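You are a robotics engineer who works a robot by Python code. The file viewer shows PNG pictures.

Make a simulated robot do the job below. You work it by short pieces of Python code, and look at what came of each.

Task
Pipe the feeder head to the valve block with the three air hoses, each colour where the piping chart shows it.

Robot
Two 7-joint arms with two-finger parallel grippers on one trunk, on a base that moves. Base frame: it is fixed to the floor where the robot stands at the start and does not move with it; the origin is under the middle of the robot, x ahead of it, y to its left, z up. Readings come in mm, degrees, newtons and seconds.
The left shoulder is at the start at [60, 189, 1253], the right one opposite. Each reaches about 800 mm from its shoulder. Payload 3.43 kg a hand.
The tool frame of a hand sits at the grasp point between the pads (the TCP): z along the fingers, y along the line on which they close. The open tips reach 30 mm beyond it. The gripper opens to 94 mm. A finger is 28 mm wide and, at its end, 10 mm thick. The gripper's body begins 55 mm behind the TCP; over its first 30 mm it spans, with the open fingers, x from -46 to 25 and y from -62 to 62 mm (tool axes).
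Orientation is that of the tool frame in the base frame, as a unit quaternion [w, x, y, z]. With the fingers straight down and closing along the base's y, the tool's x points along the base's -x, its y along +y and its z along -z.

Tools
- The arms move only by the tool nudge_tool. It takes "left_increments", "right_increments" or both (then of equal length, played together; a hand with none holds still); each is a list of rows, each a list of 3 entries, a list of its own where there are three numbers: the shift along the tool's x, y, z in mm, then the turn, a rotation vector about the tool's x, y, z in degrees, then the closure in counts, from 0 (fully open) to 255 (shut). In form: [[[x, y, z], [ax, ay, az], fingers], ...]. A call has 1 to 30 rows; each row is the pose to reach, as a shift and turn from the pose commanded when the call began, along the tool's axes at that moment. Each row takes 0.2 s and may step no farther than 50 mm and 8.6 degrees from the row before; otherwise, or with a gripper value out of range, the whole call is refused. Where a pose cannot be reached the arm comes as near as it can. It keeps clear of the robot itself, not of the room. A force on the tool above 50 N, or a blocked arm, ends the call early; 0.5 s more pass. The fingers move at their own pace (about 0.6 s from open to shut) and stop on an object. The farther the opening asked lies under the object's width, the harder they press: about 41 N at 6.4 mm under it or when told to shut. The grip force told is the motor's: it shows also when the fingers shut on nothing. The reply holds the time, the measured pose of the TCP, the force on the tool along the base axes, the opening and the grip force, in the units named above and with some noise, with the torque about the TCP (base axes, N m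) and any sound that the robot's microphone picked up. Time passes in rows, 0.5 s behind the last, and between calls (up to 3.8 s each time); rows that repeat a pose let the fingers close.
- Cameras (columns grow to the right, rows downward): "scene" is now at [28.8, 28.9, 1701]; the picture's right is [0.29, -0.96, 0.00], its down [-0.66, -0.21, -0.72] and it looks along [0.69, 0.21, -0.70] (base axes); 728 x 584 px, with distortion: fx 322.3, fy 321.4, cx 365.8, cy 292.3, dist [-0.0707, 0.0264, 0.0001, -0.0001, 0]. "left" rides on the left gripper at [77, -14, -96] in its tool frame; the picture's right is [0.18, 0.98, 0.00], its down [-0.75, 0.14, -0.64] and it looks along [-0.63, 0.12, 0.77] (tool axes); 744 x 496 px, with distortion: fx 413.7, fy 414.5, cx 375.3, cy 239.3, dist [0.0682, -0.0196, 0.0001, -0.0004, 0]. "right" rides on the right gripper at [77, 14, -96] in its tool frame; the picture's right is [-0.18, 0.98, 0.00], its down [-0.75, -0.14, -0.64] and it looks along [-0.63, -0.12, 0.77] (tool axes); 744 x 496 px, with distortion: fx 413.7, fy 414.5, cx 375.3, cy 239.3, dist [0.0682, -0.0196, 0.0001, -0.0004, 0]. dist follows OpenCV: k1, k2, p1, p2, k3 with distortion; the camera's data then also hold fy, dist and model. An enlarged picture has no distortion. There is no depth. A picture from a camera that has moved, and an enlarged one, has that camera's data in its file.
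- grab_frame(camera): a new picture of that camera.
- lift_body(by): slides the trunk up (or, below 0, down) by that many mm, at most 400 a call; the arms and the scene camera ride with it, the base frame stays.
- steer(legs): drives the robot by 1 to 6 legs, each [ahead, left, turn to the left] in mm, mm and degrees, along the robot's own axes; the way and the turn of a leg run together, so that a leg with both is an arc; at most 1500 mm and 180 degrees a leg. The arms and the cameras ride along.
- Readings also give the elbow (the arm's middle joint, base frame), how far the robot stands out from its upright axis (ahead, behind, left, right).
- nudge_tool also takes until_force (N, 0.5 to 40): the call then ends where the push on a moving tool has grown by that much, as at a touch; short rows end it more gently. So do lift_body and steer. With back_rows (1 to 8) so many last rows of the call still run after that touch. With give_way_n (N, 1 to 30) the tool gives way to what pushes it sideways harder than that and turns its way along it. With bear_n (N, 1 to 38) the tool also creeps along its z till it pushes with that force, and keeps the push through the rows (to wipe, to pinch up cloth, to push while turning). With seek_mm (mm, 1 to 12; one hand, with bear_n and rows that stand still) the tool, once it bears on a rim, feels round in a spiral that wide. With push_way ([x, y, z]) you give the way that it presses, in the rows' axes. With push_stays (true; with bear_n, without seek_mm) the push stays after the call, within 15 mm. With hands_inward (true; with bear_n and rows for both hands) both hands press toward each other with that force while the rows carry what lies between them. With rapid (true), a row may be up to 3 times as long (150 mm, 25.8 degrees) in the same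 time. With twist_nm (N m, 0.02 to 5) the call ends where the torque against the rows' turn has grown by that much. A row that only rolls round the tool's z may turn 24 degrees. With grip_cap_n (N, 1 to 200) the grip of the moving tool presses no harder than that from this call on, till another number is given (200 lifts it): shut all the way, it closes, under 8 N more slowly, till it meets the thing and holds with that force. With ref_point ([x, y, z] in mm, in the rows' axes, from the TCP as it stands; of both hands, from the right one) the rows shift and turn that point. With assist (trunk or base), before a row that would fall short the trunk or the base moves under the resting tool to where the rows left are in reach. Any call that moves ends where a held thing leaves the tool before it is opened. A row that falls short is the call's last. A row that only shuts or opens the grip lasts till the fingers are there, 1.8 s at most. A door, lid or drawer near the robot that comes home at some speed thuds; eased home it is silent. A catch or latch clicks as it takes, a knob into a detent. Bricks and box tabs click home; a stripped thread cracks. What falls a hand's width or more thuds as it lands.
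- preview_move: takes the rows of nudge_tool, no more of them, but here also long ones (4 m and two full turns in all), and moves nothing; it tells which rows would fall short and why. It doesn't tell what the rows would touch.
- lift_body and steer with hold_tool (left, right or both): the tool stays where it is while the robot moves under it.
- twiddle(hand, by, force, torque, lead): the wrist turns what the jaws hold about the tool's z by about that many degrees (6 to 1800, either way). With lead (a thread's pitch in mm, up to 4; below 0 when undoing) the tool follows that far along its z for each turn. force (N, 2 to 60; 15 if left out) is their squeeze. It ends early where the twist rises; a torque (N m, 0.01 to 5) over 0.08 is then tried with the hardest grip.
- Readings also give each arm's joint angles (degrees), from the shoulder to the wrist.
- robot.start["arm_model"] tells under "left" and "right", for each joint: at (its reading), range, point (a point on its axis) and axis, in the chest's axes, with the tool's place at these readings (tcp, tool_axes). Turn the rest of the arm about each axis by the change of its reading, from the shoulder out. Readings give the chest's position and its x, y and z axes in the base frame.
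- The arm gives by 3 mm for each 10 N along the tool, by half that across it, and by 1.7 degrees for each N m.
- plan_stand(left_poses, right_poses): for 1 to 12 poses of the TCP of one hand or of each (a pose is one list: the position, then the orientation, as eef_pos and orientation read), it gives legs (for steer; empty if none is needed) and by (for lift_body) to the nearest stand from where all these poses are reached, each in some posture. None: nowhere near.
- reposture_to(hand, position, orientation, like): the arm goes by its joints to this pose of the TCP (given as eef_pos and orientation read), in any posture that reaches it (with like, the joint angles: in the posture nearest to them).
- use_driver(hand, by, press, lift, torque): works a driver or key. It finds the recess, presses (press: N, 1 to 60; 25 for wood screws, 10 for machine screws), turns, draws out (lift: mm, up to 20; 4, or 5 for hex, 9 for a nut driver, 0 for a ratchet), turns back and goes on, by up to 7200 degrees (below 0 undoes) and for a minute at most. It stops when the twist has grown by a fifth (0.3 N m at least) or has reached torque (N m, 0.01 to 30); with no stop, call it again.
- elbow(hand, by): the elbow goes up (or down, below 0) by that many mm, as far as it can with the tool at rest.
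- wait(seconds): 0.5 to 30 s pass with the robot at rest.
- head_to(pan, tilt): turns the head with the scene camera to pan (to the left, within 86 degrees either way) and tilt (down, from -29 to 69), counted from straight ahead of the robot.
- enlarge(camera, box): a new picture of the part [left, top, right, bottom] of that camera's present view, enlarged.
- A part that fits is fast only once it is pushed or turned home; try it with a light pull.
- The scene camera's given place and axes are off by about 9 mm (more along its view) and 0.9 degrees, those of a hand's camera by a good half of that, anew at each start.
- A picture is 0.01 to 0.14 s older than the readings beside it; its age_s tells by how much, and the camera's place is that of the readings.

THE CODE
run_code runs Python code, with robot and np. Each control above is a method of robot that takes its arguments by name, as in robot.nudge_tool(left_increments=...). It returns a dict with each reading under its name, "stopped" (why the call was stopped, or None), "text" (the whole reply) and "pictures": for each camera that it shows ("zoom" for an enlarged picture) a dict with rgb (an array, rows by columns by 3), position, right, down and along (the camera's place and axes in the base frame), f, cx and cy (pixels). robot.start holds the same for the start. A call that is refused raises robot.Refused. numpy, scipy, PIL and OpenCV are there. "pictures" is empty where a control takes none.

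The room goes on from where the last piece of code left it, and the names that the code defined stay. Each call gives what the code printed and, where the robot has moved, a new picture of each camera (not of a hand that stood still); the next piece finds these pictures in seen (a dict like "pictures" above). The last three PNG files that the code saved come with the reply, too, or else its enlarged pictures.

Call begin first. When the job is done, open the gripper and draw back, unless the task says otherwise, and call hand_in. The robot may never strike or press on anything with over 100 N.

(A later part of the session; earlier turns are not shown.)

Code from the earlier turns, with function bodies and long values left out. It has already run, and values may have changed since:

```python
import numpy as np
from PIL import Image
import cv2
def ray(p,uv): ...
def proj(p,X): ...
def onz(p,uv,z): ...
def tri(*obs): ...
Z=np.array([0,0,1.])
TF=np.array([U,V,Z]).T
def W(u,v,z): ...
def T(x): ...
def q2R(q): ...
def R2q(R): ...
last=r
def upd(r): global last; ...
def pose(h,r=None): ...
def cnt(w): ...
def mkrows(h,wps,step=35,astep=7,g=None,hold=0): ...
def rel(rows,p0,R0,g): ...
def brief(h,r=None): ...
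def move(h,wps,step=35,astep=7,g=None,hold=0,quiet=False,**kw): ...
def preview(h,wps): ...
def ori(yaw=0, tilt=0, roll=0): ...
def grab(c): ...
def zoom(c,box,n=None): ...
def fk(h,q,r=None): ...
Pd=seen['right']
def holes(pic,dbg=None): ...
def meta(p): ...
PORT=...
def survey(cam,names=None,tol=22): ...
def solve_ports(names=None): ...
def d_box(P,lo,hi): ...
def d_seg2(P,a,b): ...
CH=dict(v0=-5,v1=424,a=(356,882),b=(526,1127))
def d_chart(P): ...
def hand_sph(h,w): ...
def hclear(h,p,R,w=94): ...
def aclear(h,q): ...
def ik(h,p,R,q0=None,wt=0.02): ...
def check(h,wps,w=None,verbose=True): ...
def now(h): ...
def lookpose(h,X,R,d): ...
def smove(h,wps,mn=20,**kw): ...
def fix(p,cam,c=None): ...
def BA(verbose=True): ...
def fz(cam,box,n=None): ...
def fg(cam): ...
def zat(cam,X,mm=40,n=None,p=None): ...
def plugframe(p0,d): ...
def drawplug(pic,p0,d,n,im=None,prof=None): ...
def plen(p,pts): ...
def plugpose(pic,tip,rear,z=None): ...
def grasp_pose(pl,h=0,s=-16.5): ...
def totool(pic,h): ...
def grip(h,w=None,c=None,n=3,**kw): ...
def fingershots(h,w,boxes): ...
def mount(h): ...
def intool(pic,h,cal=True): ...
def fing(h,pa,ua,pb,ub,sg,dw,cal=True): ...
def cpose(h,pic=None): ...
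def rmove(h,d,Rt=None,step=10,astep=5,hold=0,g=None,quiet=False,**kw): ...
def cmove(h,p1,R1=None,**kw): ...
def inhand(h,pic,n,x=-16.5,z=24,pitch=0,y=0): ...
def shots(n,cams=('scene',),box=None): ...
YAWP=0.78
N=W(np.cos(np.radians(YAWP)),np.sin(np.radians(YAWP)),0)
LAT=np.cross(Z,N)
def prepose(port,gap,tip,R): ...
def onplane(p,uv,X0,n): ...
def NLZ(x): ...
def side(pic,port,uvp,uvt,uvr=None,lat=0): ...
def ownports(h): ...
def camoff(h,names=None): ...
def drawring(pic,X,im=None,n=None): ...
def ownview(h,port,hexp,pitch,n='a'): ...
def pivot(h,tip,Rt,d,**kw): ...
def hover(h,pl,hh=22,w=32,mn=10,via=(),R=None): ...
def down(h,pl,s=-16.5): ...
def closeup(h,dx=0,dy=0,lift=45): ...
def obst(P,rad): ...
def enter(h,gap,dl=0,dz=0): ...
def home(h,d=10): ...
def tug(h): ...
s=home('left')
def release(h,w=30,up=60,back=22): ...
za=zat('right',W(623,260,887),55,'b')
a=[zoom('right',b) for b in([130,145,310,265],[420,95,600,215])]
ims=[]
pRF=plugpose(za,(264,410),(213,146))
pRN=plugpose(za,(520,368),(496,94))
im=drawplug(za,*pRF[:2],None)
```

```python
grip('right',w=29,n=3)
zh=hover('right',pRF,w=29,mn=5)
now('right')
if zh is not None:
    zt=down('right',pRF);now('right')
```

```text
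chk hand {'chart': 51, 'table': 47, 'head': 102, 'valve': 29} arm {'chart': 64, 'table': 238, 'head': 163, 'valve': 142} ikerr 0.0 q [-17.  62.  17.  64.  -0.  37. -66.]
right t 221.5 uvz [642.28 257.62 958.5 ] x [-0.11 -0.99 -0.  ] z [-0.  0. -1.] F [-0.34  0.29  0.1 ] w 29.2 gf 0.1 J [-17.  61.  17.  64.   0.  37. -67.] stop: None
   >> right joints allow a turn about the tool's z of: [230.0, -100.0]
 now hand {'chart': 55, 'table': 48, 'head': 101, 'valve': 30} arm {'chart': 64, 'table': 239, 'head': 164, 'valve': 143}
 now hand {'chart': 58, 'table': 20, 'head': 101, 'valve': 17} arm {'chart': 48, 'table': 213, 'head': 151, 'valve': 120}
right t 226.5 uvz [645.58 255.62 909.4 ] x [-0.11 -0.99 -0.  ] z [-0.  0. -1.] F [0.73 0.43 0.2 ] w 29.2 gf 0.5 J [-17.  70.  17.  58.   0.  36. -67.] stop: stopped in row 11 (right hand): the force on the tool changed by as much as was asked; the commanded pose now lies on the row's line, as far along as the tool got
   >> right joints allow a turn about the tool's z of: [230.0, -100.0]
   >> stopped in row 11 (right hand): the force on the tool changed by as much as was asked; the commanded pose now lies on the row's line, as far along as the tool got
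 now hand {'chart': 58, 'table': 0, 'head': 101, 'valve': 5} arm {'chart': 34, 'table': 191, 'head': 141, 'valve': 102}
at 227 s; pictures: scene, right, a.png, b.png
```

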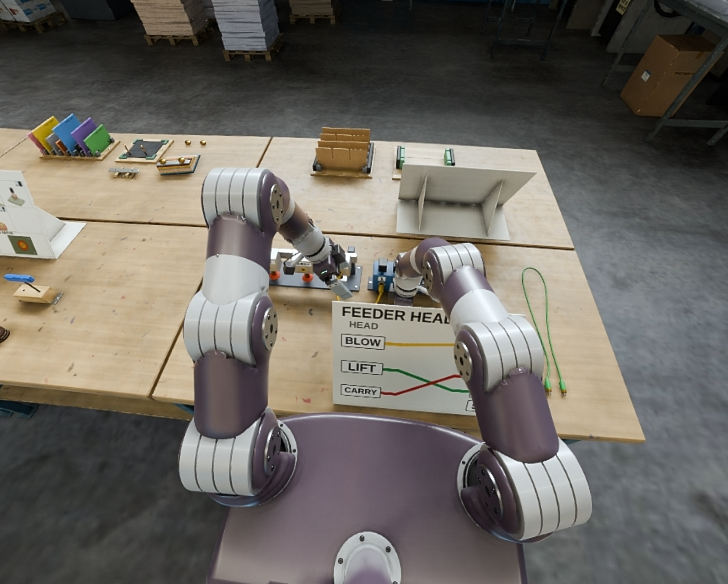

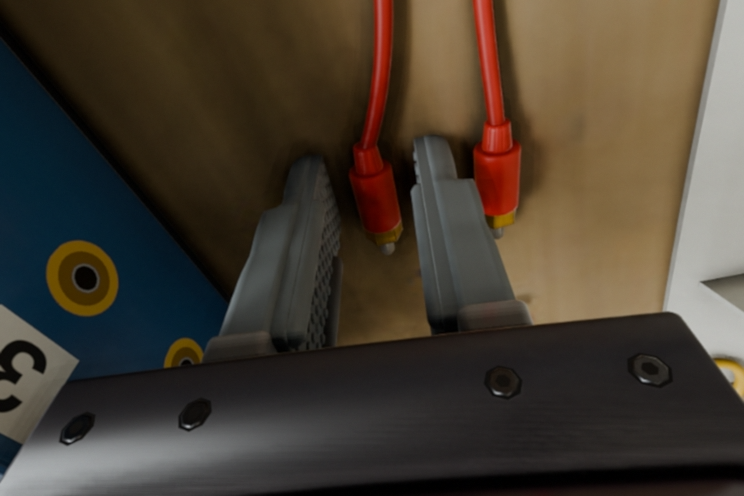

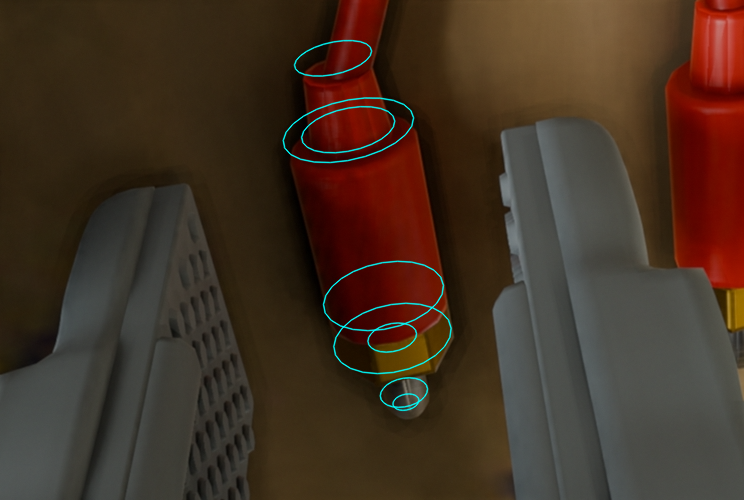

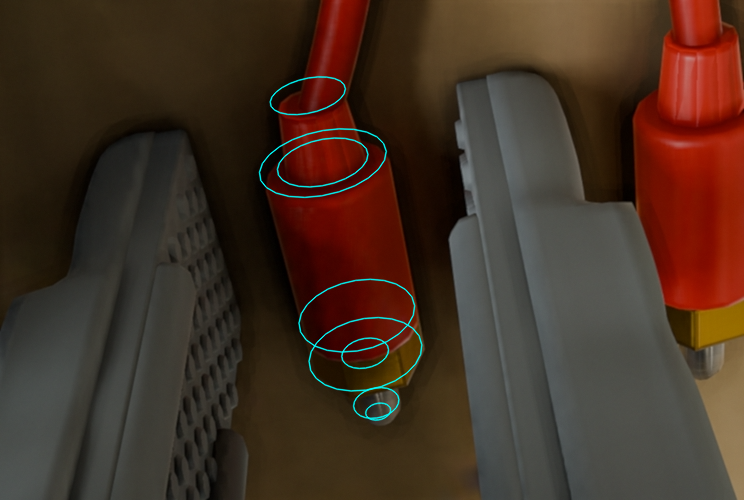

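```python
zt=closeup('right',-0.6,0.3,lift=60)
tipR=[-27,0.6,25]
pp=prepose('3',25,tipR,ori(YAWP,3))
r=smove('right',[(W(652,250,985),ori(50,0)),(pp[0]+Z*35,pp[1]),(pp[0]+Z*1,pp[1])],step=10,astep=4,hold=2,mn=10)
zl=zat('left',PORT['3']-N*32,52,'a')
```

```text
right t 229.2 uvz [643.99 257.07 911.  ] x [-0.11 -0.99  0.  ] z [-0. -0. -1.] F [ 0.61  0.36 -0.1 ] w 12.7 gf 41.0 J [-17.  69.  17.  59.  -0.  35. -66.] stop: None
   >> right joints allow a turn about the tool's z of: [230.0, -100.0]
right t 230.9 uvz [643.95 257.29 970.7 ] x [-0.11 -0.99  0.  ] z [-0. -0. -1.] F [-0.9   0.13 -0.2 ] w 12.7 gf 41.4 J [-17.  59.  17.  65.  -0.  38. -66.] stop: None
   >> right joints allow a turn about the tool's z of: [230.0, -100.0]
 chk hand {'chart': 28, 'table': 37, 'head': 101, 'valve': 24} arm {'chart': 63, 'table': 228, 'head': 165, 'valve': 128} ikerr 0.0 q [-14.  64.  17.  61.  -1.  35.  15.]
right t 237.5 uvz [664.63 234.75 948.9 ] x [-1.   -0.01 -0.06] z [ 0.06 -0.   -1.  ] F [ 0.07 -0.53 -0.9 ] w 12.6 gf 41.4 J [-14.  63.  18.  61.  -1.  35.  15.] stop: None
   >> right joints allow a turn about the tool's z of: [150.0, -180.0]
 now hand {'chart': 29, 'table': 38, 'head': 102, 'valve': 26} arm {'chart': 63, 'table': 229, 'head': 168, 'valve': 130}
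at 238 s; pictures: scene, right, b.png, a.png
```

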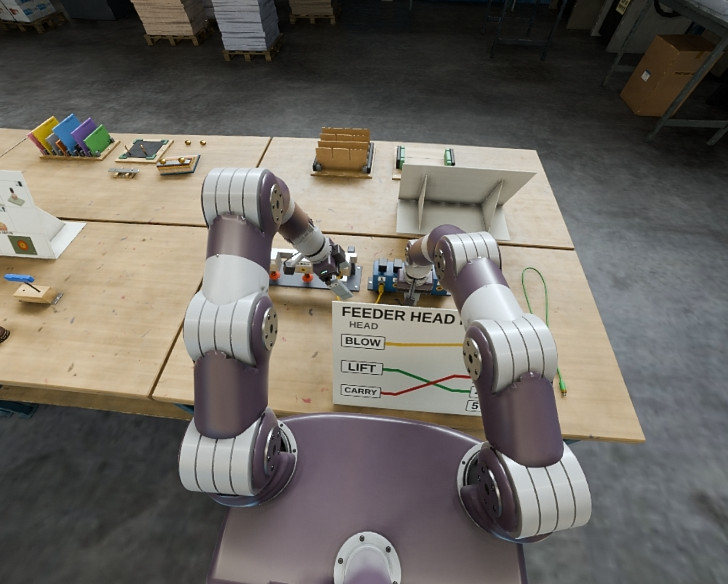

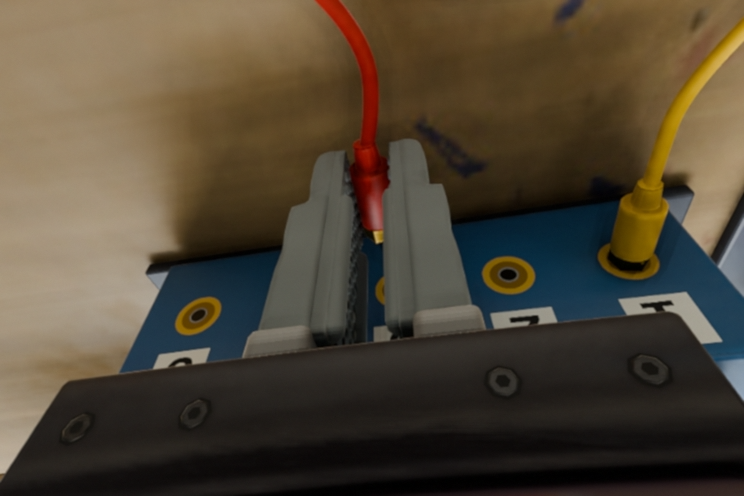

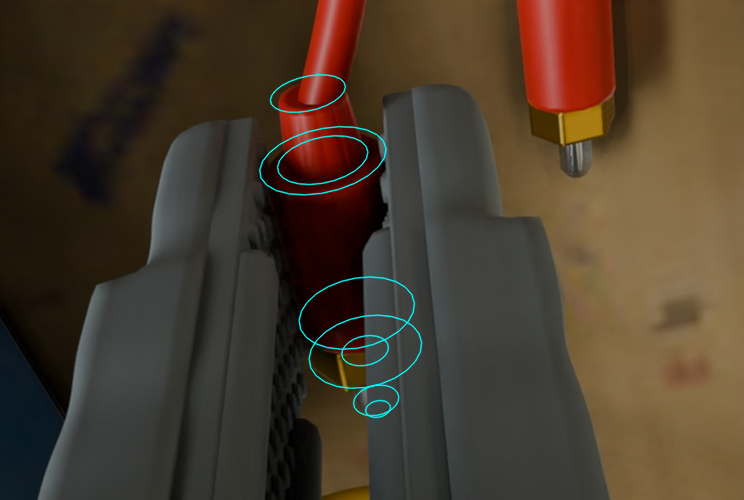

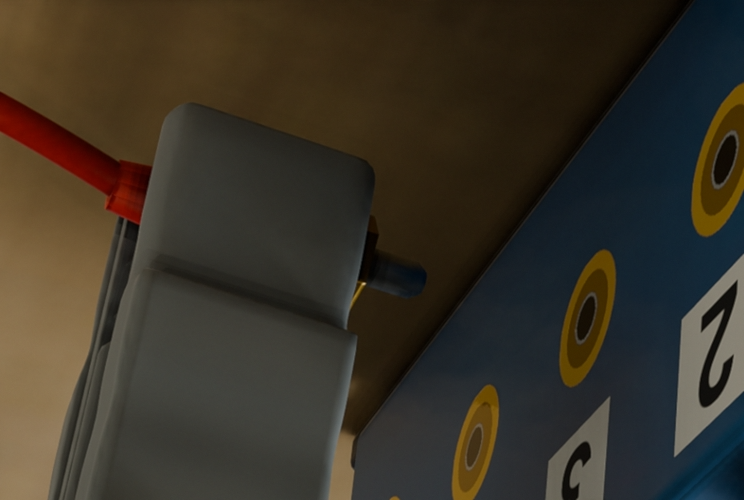

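```python
OCC={'BLOW','1'}
_camoff=camoff
def camoff(h,names=None): return _camoff(h,[n for n in PORT if n not in OCC])
e2=ownview('right','3',[-17.3,0.6,25],-3)
e=side(zl,'3',(587,318),(426,281),(111,184),lat=e2@LAT)
```

```text
right {'2': (np.float64(2.2), np.float64(21.2)), '5': (np.float64(3.4), np.float64(22.2))}
  cam offset [-0.28  0.66  0.11] res [ 0.01 -0.08  0.    0.08]
own cam: tip-port [-25.26  -0.67   0.5 ] dir deg [-0.14  0.02]
port seen-model [0.3  0.   1.35] tip-port [-24.21  -0.67   0.57]
len 45.6 pitch(up+) 2.4
at 238 s; pictures: a.png
```

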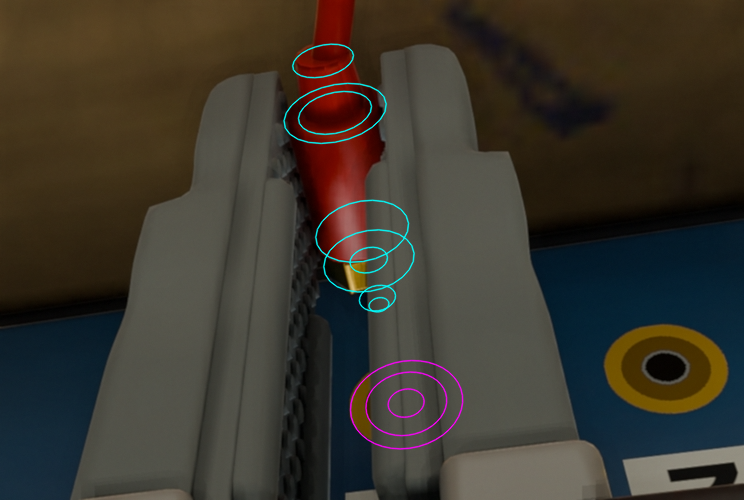

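```python
pivot('right',tipR,ori(YAWP,1.2),N*16.5-Z*0.5+LAT*0.65,step=5,astep=2,hold=3);now('right')
e2=ownview('right','3',[-17.3,0.6,24.3],-1)
zl=zat('left',PORT['3']-N*25,45,'b')
```

```text
right t 239.0 uvz [682.34 234.89 947.9 ] x [-1.   -0.01 -0.02] z [ 0.02  0.01 -1.  ] F [-0.17 -0.27 -0.5 ] w 12.6 gf 41.0 J [-14.  69.  14.  54.  -0.  42.  13.] stop: None
   >> right joints allow a turn about the tool's z of: [160.0, -180.0]
 now hand {'chart': 50, 'table': 37, 'head': 94, 'valve': 9} arm {'chart': 70, 'table': 229, 'head': 158, 'valve': 120}
right {'2': (np.float64(2.8), np.float64(21.3)), '5': (np.float64(4.4), np.float64(22.5))}
  cam offset [-0.05  0.96 -1.16] res [-0.03 -0.15  0.05  0.13]
own cam: tip-port [-8.63 -0.09  0.73] dir deg [-0.16  0.24]
at 239 s; pictures: scene, right, a.png, b.png
```

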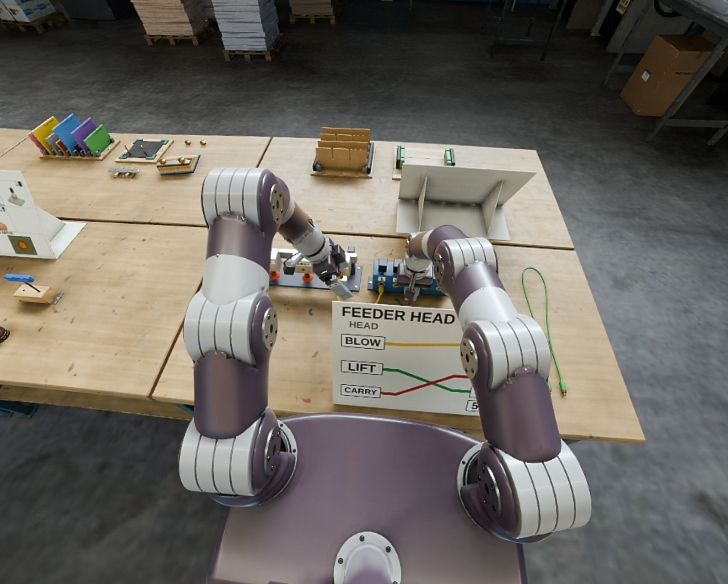

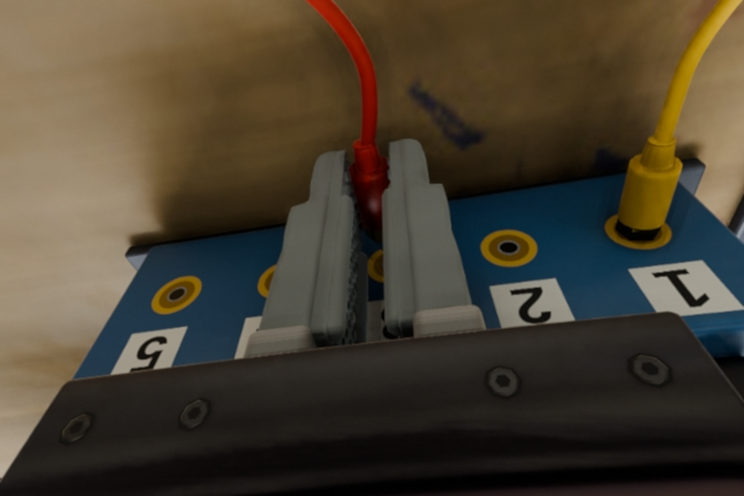

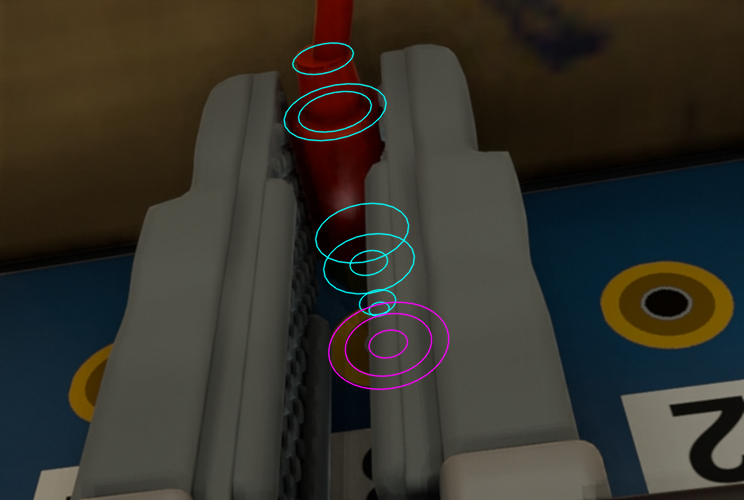

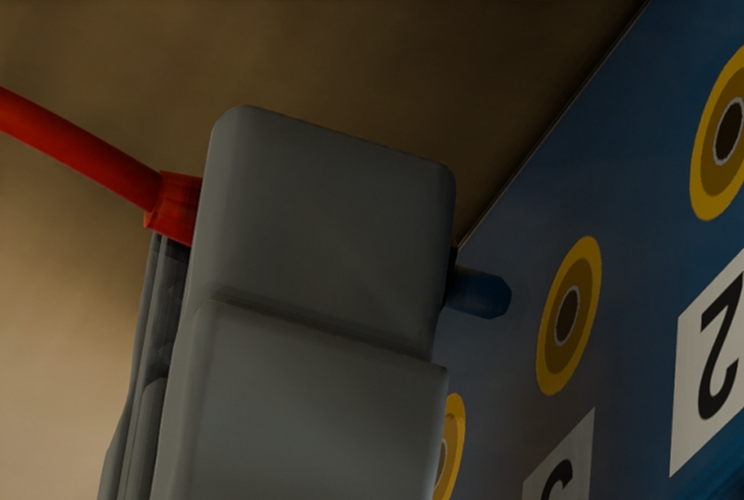

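```python
e=side(zl,'3',(568,315),(510,299),(150,199),lat=e2@LAT)
dep=enter('right',-e@N,-e2@LAT,-e[2]*0.8)
zl=zat('left',PORT['3']-N*25,45,'a')
if dep>2.4:
    s=home('right');print('snap',s)
    zl=zat('left',PORT['3']-N*25,45,'b')
    if s: print('held',tug('right'))
```

```text
port seen-model [ 0.31 -0.    1.37] tip-port [-7.66 -0.09 -0.11]
len 45.7 pitch(up+) 0.5
right t 243.3 uvz [693.31 235.34 949.  ] x [-1.   -0.01 -0.02] z [ 0.02  0.   -1.  ] F [-1.66 -1.22 -1.4 ] w 12.6 gf 41.0 J [-13.  72.  11.  50.  -0.  45.  13.] stop: stopped in row 13 (right hand): the force on the tool changed by as much as was asked; the commanded pose now lies on the row's line, as far along as the tool got
   >> right joints allow a turn about the tool's z of: [160.0, -180.0]
   >> stopped in row 13 (right hand): the force on the tool changed by as much as was asked; the commanded pose now lies on the row's line, as far along as the tool got
depth about 3.3
right t 246.4 uvz [701.31 235.53 949.1 ] x [-1.   -0.01 -0.01] z [ 0.01  0.   -1.  ] F [-9.3   1.18  2.1 ] w 12.6 gf 41.0 J [-13.  76.   9.  46.   0.  49.  12.] stop: None
   >> right joints allow a turn about the tool's z of: [160.0, -180.0]
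   >> heard: snap
snap True
right t 249.9 uvz [700.93 235.63 948.8 ] x [-1.   -0.01 -0.02] z [ 0.02  0.   -1.  ] F [ 2.48 -1.99  0.1 ] w 12.6 gf 41.1 J [-13.  74.  10.  48.  -0.  47.  13.] stop: stopped in row 7 (right hand): the force on the tool changed by as much as was asked; the commanded pose now lies on the row's line, as far along as the tool got
   >> right joints allow a turn about the tool's z of: [160.0, -180.0]
   >> stopped in row 7 (right hand): the force on the tool changed by as much as was asked; the commanded pose now lies on the row's line, as far along as the tool got
held True
at 250 s; pictures: scene, right, a.png, b.png
```

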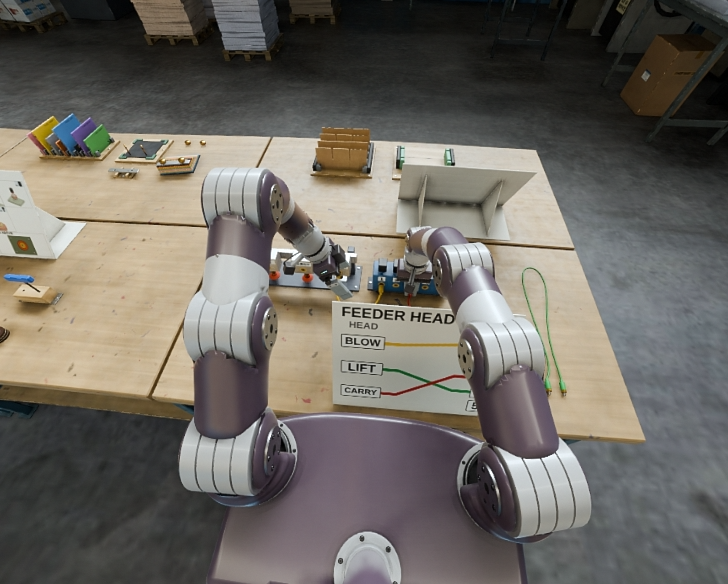

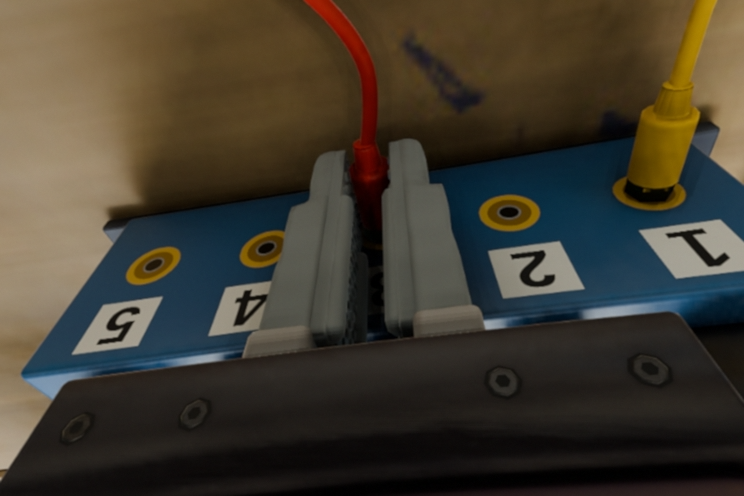

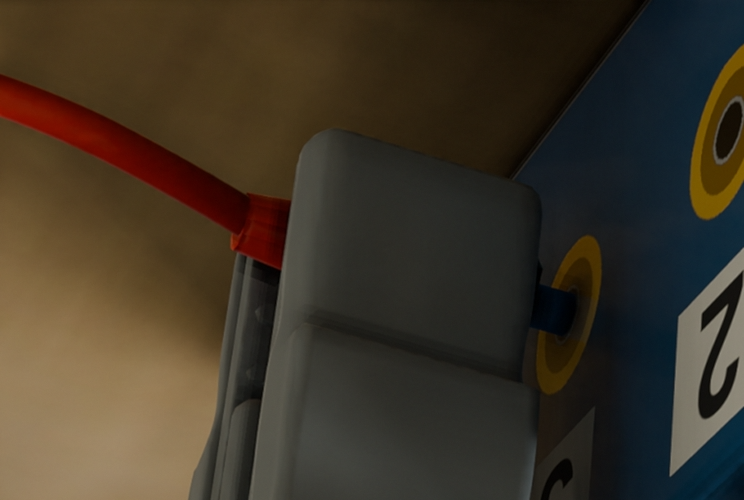

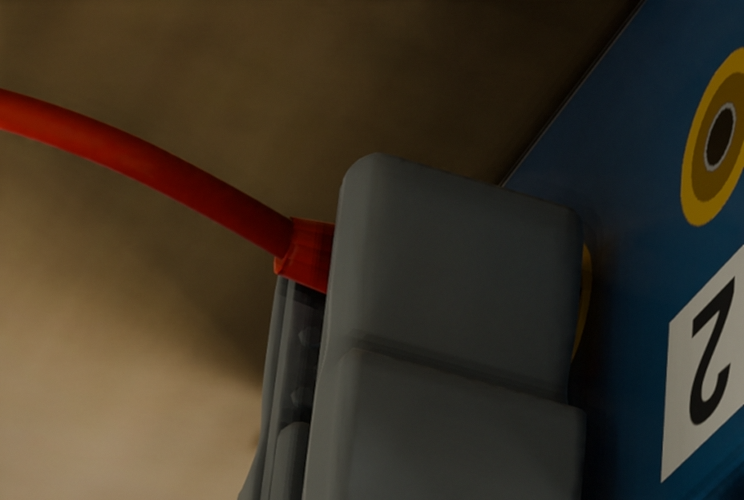

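```python
OCC.add('3')
release('right')
zl=zat('left',PORT['3']-N*20,45,'a')
r=smove('right',[(W(665,190,1040),ori(30,0)),(W(635,130,1050),ori(85,3))],mn=12,hold=2,g=0)
Pm=fg('right')
za=zat('right',W(600,260,887),60,'b')
```

```text
right t 253.6 uvz [ 672.39  233.97 1013.6 ] x [-1.   -0.01 -0.02] z [ 0.02  0.   -1.  ] F [ 0.41 -0.    1.  ] w 29.7 gf 0.0 J [-14.  57.  15.  62.  -0.  44.  13.] stop: None
   >> right joints allow a turn about the tool's z of: [160.0, -180.0]
 now hand {'chart': 41, 'table': 103, 'head': 104, 'valve': 35} arm {'chart': 115, 'table': 295, 'head': 202, 'valve': 186}
 chk hand {'chart': 38, 'table': 112, 'head': 120, 'valve': 40} arm {'chart': 121, 'table': 303, 'head': 217, 'valve': 194} ikerr 0.0 q [ -1.  43.  21.  77.   5.  39. -88.]
right t 256.7 uvz [ 635.41  131.68 1049.2 ] x [-0.08 -1.   -0.05] z [ 0.01  0.05 -1.  ] F [-1.33  0.04  0.1 ] w 93.8 gf 0.1 J [ -1.  42.  21.  77.   5.  39. -88.] stop: None
   >> right joints allow a turn about the tool's z of: [260.0, -80.0]
 now hand {'chart': 47, 'table': 138, 'head': 233, 'valve': 45} arm {'chart': 124, 'table': 331, 'head': 316, 'valve': 231}
at 257 s; pictures: scene, right, a.png, b.png
```

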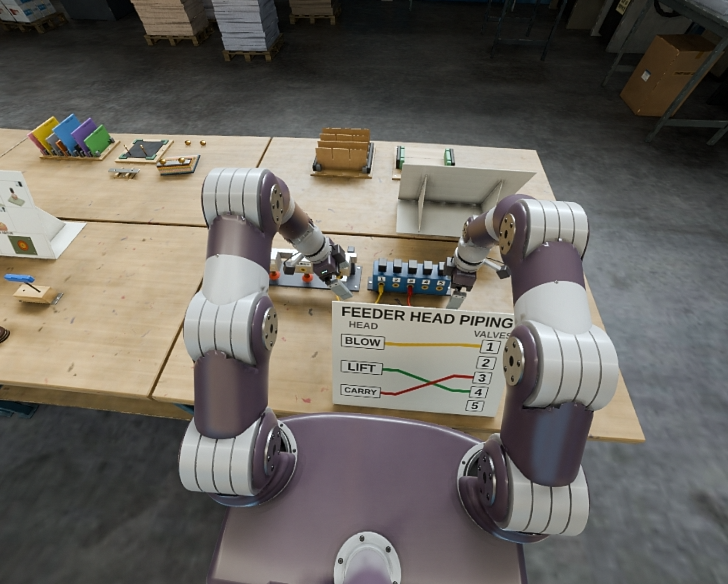

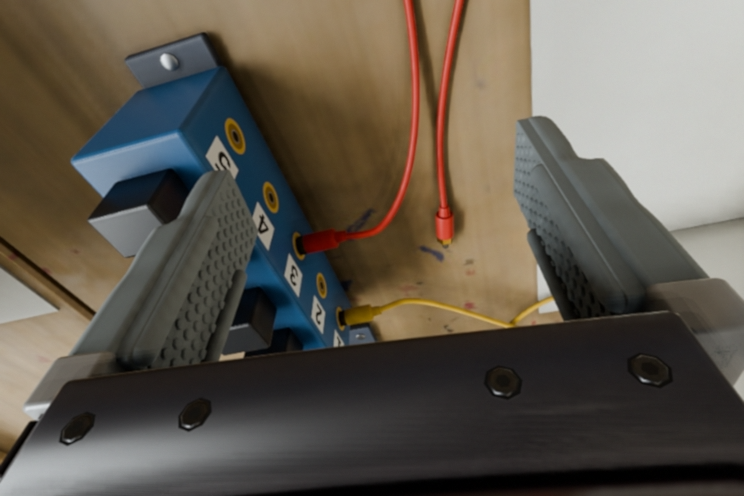

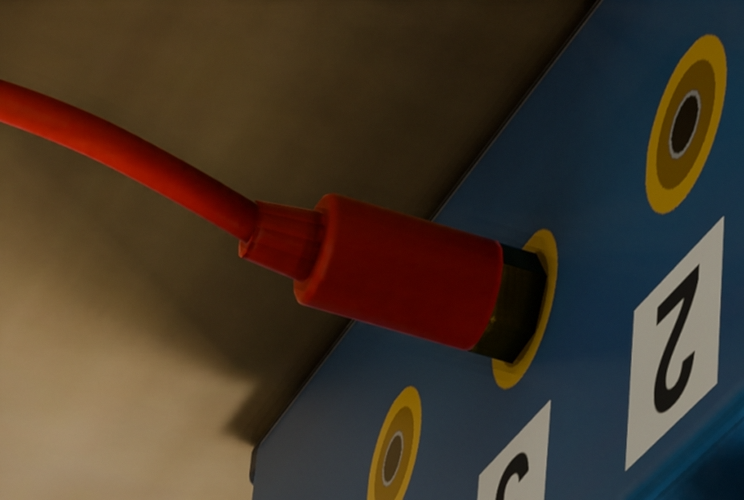

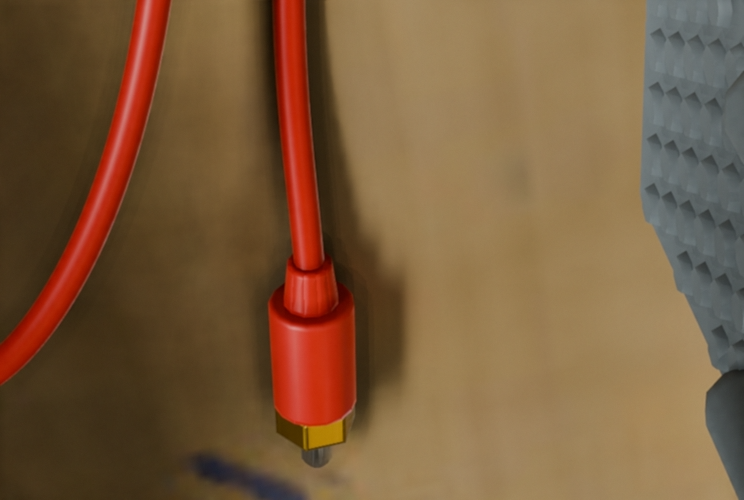

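```python
pRN=plugpose(za,(316,461),(309,264))
z=zoom('scene',[400,180,600,340]);im=z['rgb'].copy()
pts,_=fk('right',last['right_joint angles'])
for X,r_ in [(pts[5],40),(pts[6],35),(pts[5]+(pts[3]-pts[5])*.25,40),(pts[5]+(pts[3]-pts[5])*.5,40),(pts[3],58)]:
    uv=proj(z,X);cv2.circle(im,tuple(int(t) for t in uv),int(r_*z['f']/((X-z['position'])@z['along'])),(0,255,0),1)
Image.fromarray(im).save('a.png')
r=smove('right',[(W(640,60,1150),ori(85,0)),(W(620,-40,1190),ori(120,5))],mn=12,hold=2)
Pn=fg('right');Image.fromarray(Pn['rgb']).save('b.png')
r=smove('right',[(W(560,-90,1190),ori(85,5))],mn=12,hold=2)
Po=fg('right')
```

```text
hexface [614.92 293.85 887.  ] yaw 82.7 len 44.4
 chk hand {'chart': 48, 'table': 158, 'head': 252, 'valve': 58} arm {'chart': 140, 'table': 350, 'head': 334, 'valve': 249} ikerr 16.9 q [  20.   44.  -12.   93.    4.   54. -142.]
SKIP 48.86361994977847 16.86068136738575
 chk hand {'chart': 4, 'table': 152, 'head': 260, 'valve': 61} arm {'chart': 130, 'table': 343, 'head': 341, 'valve': 247} ikerr 2.6 q [  29.   40.  -12.   99.    6.   54. -118.]
SKIP 4.770979731742335 2.5579779311420205
at 257 s; pictures: a.png, b.png
```

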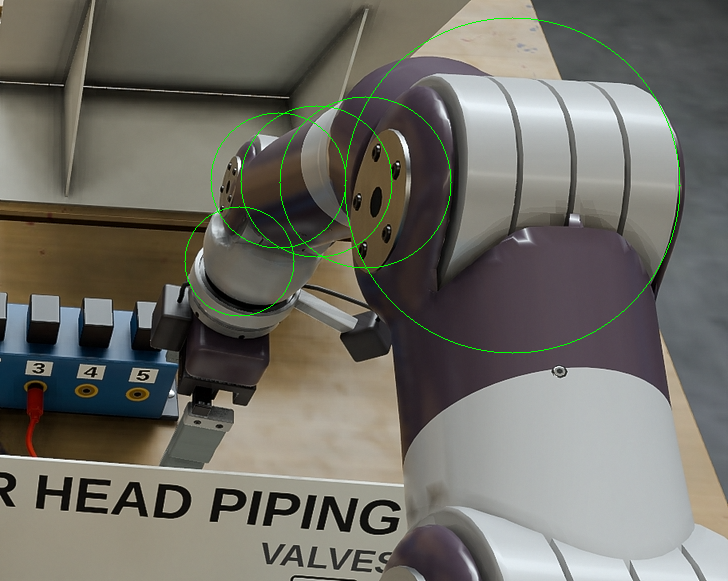

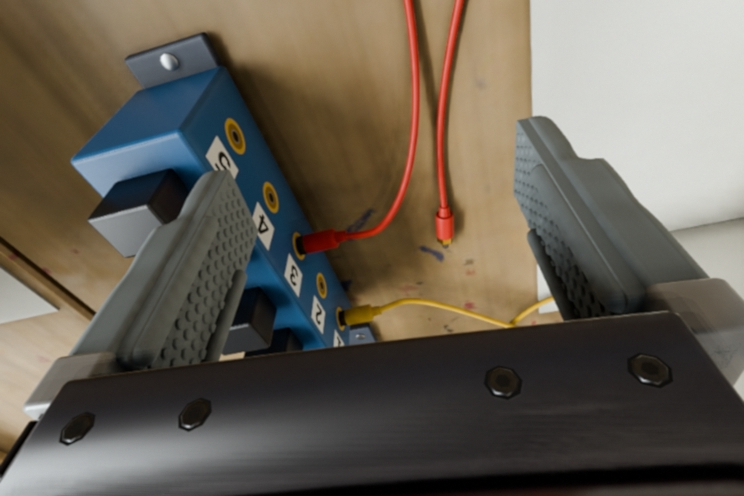

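```python
r=smove('right',[(W(635,0,1080),ori(85,10)),(W(590,-150,1130),ori(105,28))],mn=12,hold=2)
Pn=fg('right');Image.fromarray(Pn['rgb']).save('a.png')
r=smove('right',[(W(480,-170,1130),ori(75,28))],mn=12,hold=2)
Po=fg('right')
```

```text
chk hand {'chart': 42, 'table': 144, 'head': 261, 'valve': 52} arm {'chart': 128, 'table': 335, 'head': 340, 'valve': 238} ikerr 58.7 q [  38.   55.  -12.   89.   19.   54. -152.]
SKIP 42.4946667808092 58.69430733046041
 chk hand {'chart': -9, 'table': 145, 'head': 265, 'valve': 62} arm {'chart': 114, 'table': 336, 'head': 346, 'valve': 243} ikerr 21.4 q [  52.   48.  -12.  104.   26.   54. -144.]
SKIP -9.0 21.395526913494336
at 257 s; pictures: a.png
```

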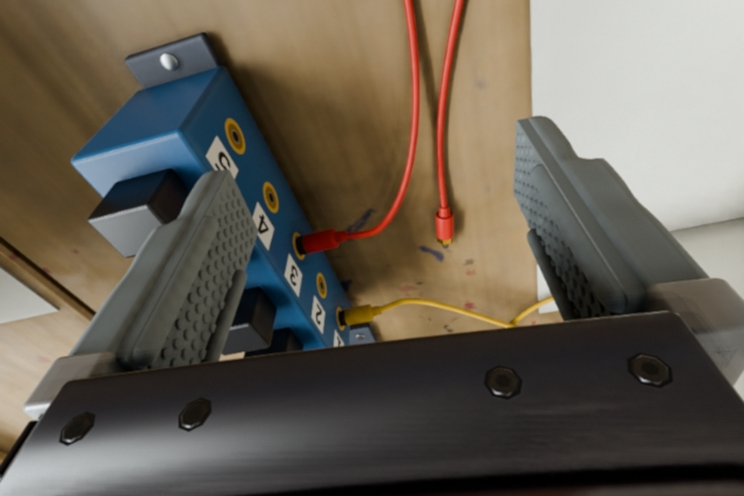

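```python
r=smove('right',[(W(630,-110,1070),ori(60,5))],mn=12)
r=smove('left',[(W(630,540,1100),ori(-70,10)),(W(500,600,1160),ori(-75,28))],mn=12,hold=2)
Pn=fg('left');print(proj(Pn,W(516,420,1127)));zn=zat('left',W(516,420,1127),60,'a',Pn)
r=smove('left',[(W(400,520,1170),ori(-30,28))],mn=12,hold=2)
Po=fg('left');print(proj(Po,W(516,420,1127)));zo=zat('left',W(516,420,1127),60,'b',Po)
```

```text
chk hand {'chart': 43, 'table': 140, 'head': 261, 'valve': 51} arm {'chart': 125, 'table': 332, 'head': 335, 'valve': 234} ikerr 0.0 q [ 28.  50.  15.  65.   7.  50. -92.]
right t 259.1 uvz [ 629.65 -111.   1069.6 ] x [-0.5  -0.86 -0.09] z [ 0.04  0.08 -1.  ] F [ 0.25  0.56 -0.5 ] w 93.8 gf 0.1 J [ 28.  50.  15.  65.   7.  50. -93.] stop: None
   >> right joints allow a turn about the tool's z of: [260.0, -80.0]
 now hand {'chart': 81, 'table': 158, 'head': 468, 'valve': 234} arm {'chart': 163, 'table': 350, 'head': 534, 'valve': 350}
 chk hand {'chart': 50, 'table': 159, 'head': 36, 'valve': 122} arm {'chart': 149, 'table': 338, 'head': 214, 'valve': 299} ikerr 0.0 q [  34.   31.   -2.  118.   36.   50. -136.]
left t 261.6 uvz [ 500.71  598.82 1158.9 ] x [-0.23  0.85 -0.47] z [ 0.12 -0.45 -0.88] F [-0.98 -0.57 -0.6 ] w 93.4 gf 0.1 J [  34.   29.    0.  116.   36.   50. -136.] stop: None
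   >> left joints allow a turn about the tool's z of: [30.0, -300.0]
 now hand {'chart': 148, 'table': 247, 'head': 194, 'valve': 327} arm {'chart': 299, 'table': 369, 'head': 360, 'valve': 508}
[289.09 282.08]
 chk hand {'chart': 119, 'table': 249, 'head': 213, 'valve': 333} arm {'chart': 284, 'table': 369, 'head': 381, 'valve': 513} ikerr 0.0 q [  29.  -12.   24.  146.   75.   25. -129.]
left t 263.8 uvz [ 401.14  522.04 1170.4 ] x [-0.77  0.44 -0.47] z [ 0.41 -0.23 -0.88] F [ 0.29 -0.08 -0.2 ] w 93.4 gf 0.0 J [  29.  -11.   20.  148.   73.   25. -127.] stop: None
   >> left joints allow a turn about the tool's z of: [50.0, -300.0]
 now hand {'chart': 122, 'table': 259, 'head': 297, 'valve': 379} arm {'chart': 292, 'table': 365, 'head': 478, 'valve': 547}
[291.97 253.92]
at 264 s; pictures: scene, right, left, a.png, b.png
```

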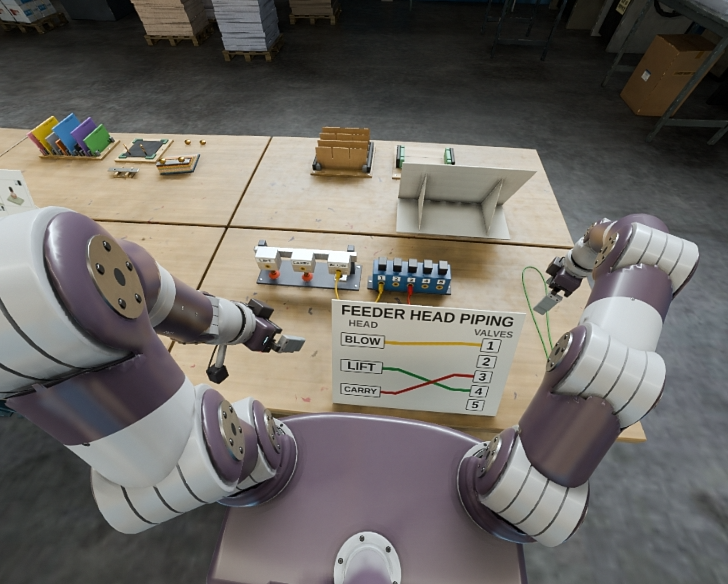

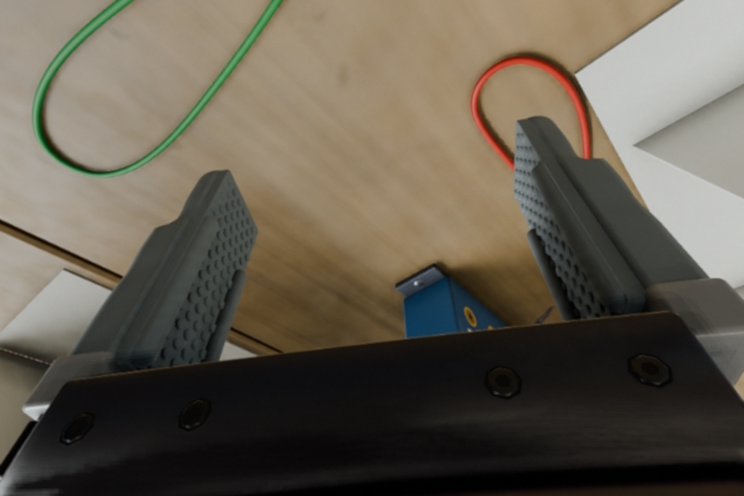

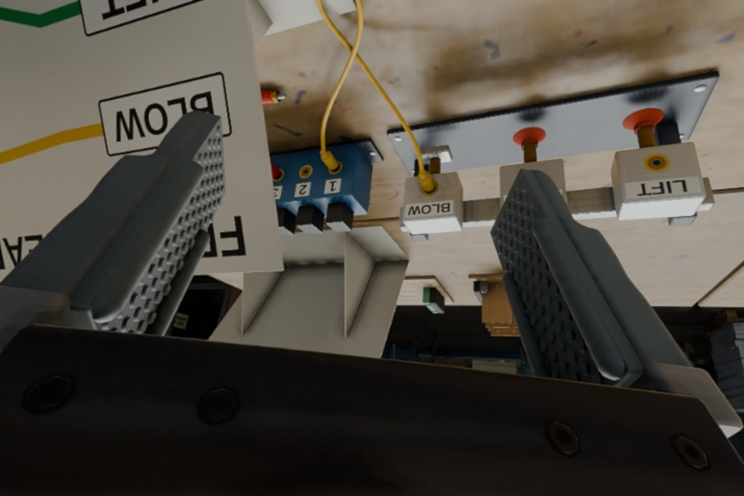

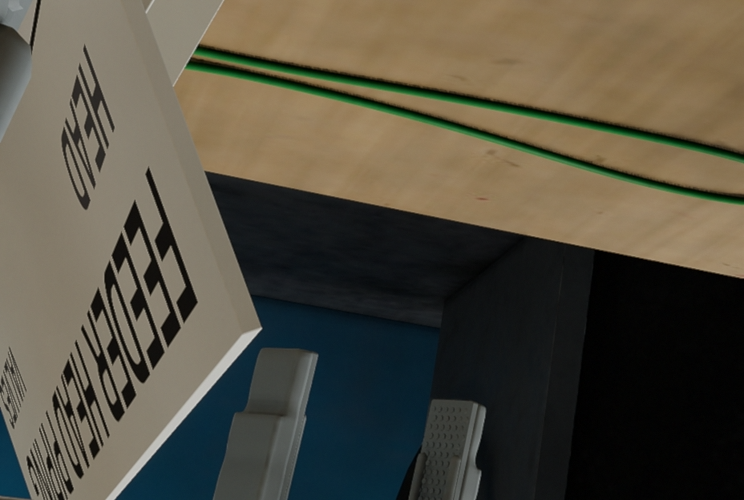

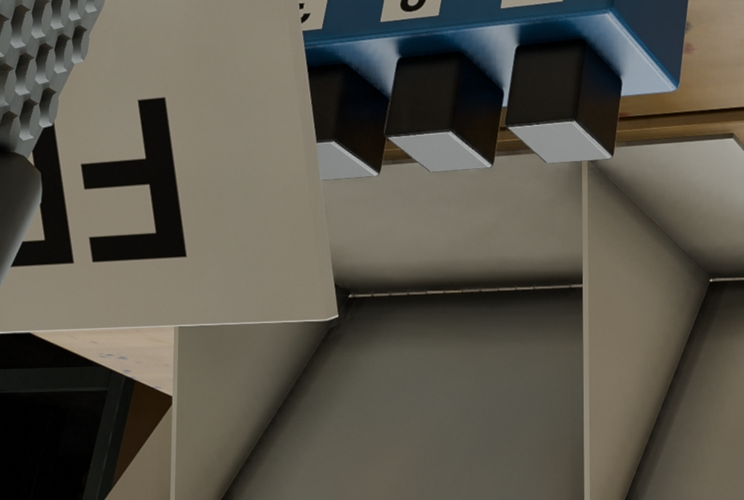

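```python
X,e=tri((zn,(262,328)),(zo,(338,317)));print('back corner',T(X),e)
X,e=tri((zn,(245,333)),(zo,(328,321)));print('front corner',T(X),e)
print('TR at that z',T(onz(fix(Pd,'right'),(26,31),X[2])))
def aclear(h,q):
    pts,_=fk(h,q);P=[];rad=[]
    for a,b,r0,r1 in((1,2,60,62),(2,3,62,62),(3,5,54,42)):
        for t in np.linspace(0,1,14):P.append(pts[a]+(pts[b]-pts[a])*t);rad.append(r0+(r1-r0)*t)
    return obst(np.array(P)@TF,np.array(rad))
g,Rg=grasp_pose(pRN,0);print(T(g))
for h in('left','right'):
  for q0 in ([-25,60,20,70,0,30,100],[-25,75,-15,90,0,30,100],[-25,50,50,40,0,30,100]):
    q0=np.array(q0,float)
    if h=='right':q0[0]=-20;q0[6]=-65
    q,e=ik(h,g,Rg,q0);print(h,np.round(q),round(e,1),{k:int(v) for k,v in aclear(h,q).items()},{k:int(v) for k,v in hclear(h,g,Rg,30).items()})
print(last['chest position'])
```

```text
back corner [ 500.32  426.89 1143.42] [0.0, 0.0]
front corner [ 498.02  426.9  1144.7 ] [0.1, 0.1]
TR at that z [ 506.82    7.96 1144.7 ]
[612.84 277.49 910.  ]
left [-25.  69.  16.  61.   0.  35. 108.] 0.0 {'chart': 17, 'table': 193, 'head': 149, 'valve': 124} {'chart': 25, 'table': 0, 'head': 101, 'valve': 37}
left [-25.  83. -15.  80.   0.  32. 108.] 0.0 {'chart': 20, 'table': 193, 'head': 149, 'valve': 124} {'chart': 25, 'table': 0, 'head': 101, 'valve': 37}
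left [-25.  59.  43.  36.   0.  42. 108.] 0.0 {'chart': 7, 'table': 193, 'head': 149, 'valve': 124} {'chart': 25, 'table': 0, 'head': 101, 'valve': 37}
right [-21.  65.  18.  65.  -0.  31. -62.] 0.0 {'chart': 20, 'table': 193, 'head': 149, 'valve': 124} {'chart': 25, 'table': 0, 'head': 101, 'valve': 37}
right [-21.  81. -14.  85.  -0.  28. -62.] 0.0 {'chart': 23, 'table': 193, 'head': 149, 'valve': 124} {'chart': 25, 'table': 0, 'head': 101, 'valve': 37}
right [-21.  55.  47.  39.  -0.  39. -62.] 0.0 {'chart': 10, 'table': 193, 'head': 149, 'valve': 124} {'chart': 25, 'table': 0, 'head': 101, 'valve': 37}
[30.5, 318.0, 1279.1]
at 264 s; pictures: none, as the robot has not moved
```

```python
CH.update(v0=0,v1=429,a=(349,880),b=(510,1146))
r=smove('left',[(W(520,600,1130),ori(0,5)),(W(610,590,1090),ori(60,0)),(W(625,540,1070),ori(83,0))],mn=15,g=cnt(29))
if r is not None:
    r=smove('left',[(W(625,300,1040),ori(83,0)),(W(618,270,990),ori(83,0))],mn=15,hold=2)
if r is not None:
    za=zat('left',pRN[0]-pRN[1]*12,45);drawplug(za,*pRN[:2],'a')
    g,Rg=grasp_pose(pRN,0);check('left',[(g,Rg)])
```

```text
chk hand {'chart': 78, 'table': 160, 'head': 41, 'valve': 181} arm {'chart': 163, 'table': 353, 'head': 222, 'valve': 314} ikerr 0.0 q [ 7. 52. -6. 95.  0. 39. 76.]
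left t 267.9 uvz [ 623.17  536.96 1070.1 ] x [-0.12 -0.99  0.  ] z [-0. -0. -1.] F [-0.56 -0.16 -0.1 ] w 29.3 gf 0.0 J [ 6. 51. -6. 97.  0. 38. 76.] stop: None
   >> left joints allow a turn about the tool's z of: [250.0, -90.0]
 now hand {'chart': 96, 'table': 160, 'head': 70, 'valve': 192} arm {'chart': 159, 'table': 352, 'head': 222, 'valve': 312}
 chk hand {'chart': 42, 'table': 80, 'head': 65, 'valve': 69} arm {'chart': 68, 'table': 273, 'head': 191, 'valve': 185} ikerr 0.0 q [-26.  67.  -6.  81.   0.  38. 109.]
left t 270.4 uvz [617.33 271.35 990.1 ] x [-0.13 -0.99  0.  ] z [-0. -0. -1.] F [0.51 0.38 0.5 ] w 29.3 gf 0.0 J [-26.  66.  -4.  80.   0.  38. 108.] stop: None
   >> left joints allow a turn about the tool's z of: [280.0, -60.0]
 now hand {'chart': 42, 'table': 80, 'head': 106, 'valve': 69} arm {'chart': 68, 'table': 273, 'head': 192, 'valve': 186}
 chk hand {'chart': 37, 'table': 0, 'head': 101, 'valve': 37} arm {'chart': 18, 'table': 193, 'head': 149, 'valve': 124} ikerr 0.0 q [-25.  76.  -2.  74.   0.  32. 108.]
at 270 s; pictures: scene, left, a.png
```

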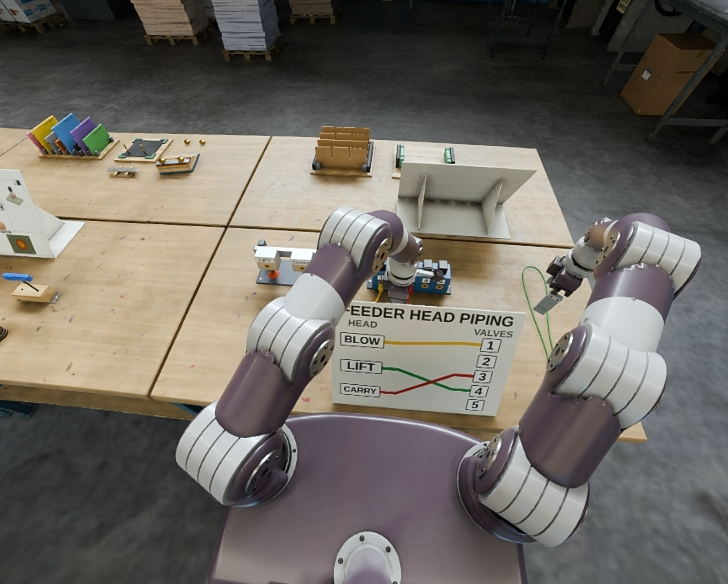

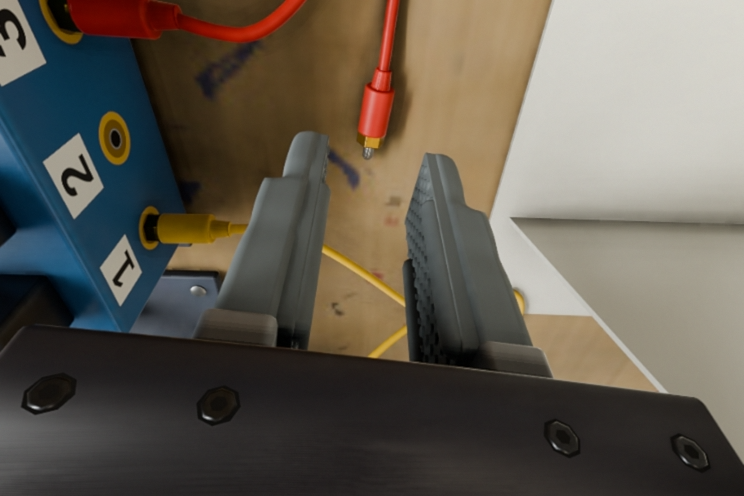

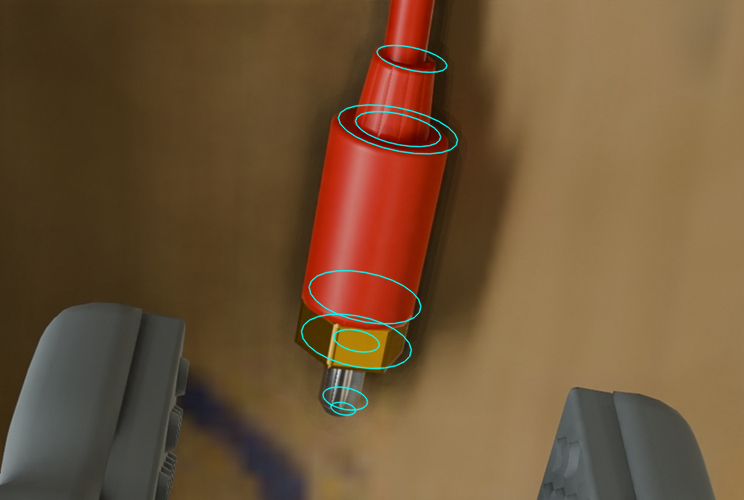

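```python
pRN=plugpose(za,(339,408),(405,58))
g,Rg=grasp_pose(pRN,25)
cmove('left',g,Rg,step=10,hold=2);now('left')
if aclear('left',last['left_joint angles'])['chart']>25:
    zt=down('left',pRN);now('left')
shots('a',box=[300,200,540,392])
```

```text
hexface [615.46 293.87 887.  ] yaw 83.1 len 44.7
left t 272.0 uvz [613.77 276.72 933.8 ] x [-0.12 -0.99 -0.  ] z [ 0.  0. -1.] F [-0.87  0.64 -0.2 ] w 29.3 gf 0.1 J [-26.  72.  -1.  76.  -0.  33. 109.] stop: None
   >> left joints allow a turn about the tool's z of: [280.0, -60.0]
 now hand {'chart': 38, 'table': 23, 'head': 104, 'valve': 45} arm {'chart': 32, 'table': 217, 'head': 161, 'valve': 142}
left t 275.3 uvz [611.81 274.75 910.8 ] x [-0.12 -0.99 -0.  ] z [ 0.  0. -1.] F [-0.29  0.08  1.2 ] w 29.3 gf 0.0 J [-26.  76.  -1.  73.  -0.  32. 109.] stop: stopped in row 8 (left hand): the force on the tool changed by as much as was asked; the commanded pose now lies on the row's line, as far along as the tool got
   >> left joints allow a turn about the tool's z of: [280.0, -60.0]
   >> stopped in row 8 (left hand): the force on the tool changed by as much as was asked; the commanded pose now lies on the row's line, as far along as the tool got
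 now hand {'chart': 36, 'table': 0, 'head': 104, 'valve': 38} arm {'chart': 17, 'table': 193, 'head': 153, 'valve': 125}
at 275 s; pictures: scene, left, b.png, a.png
```

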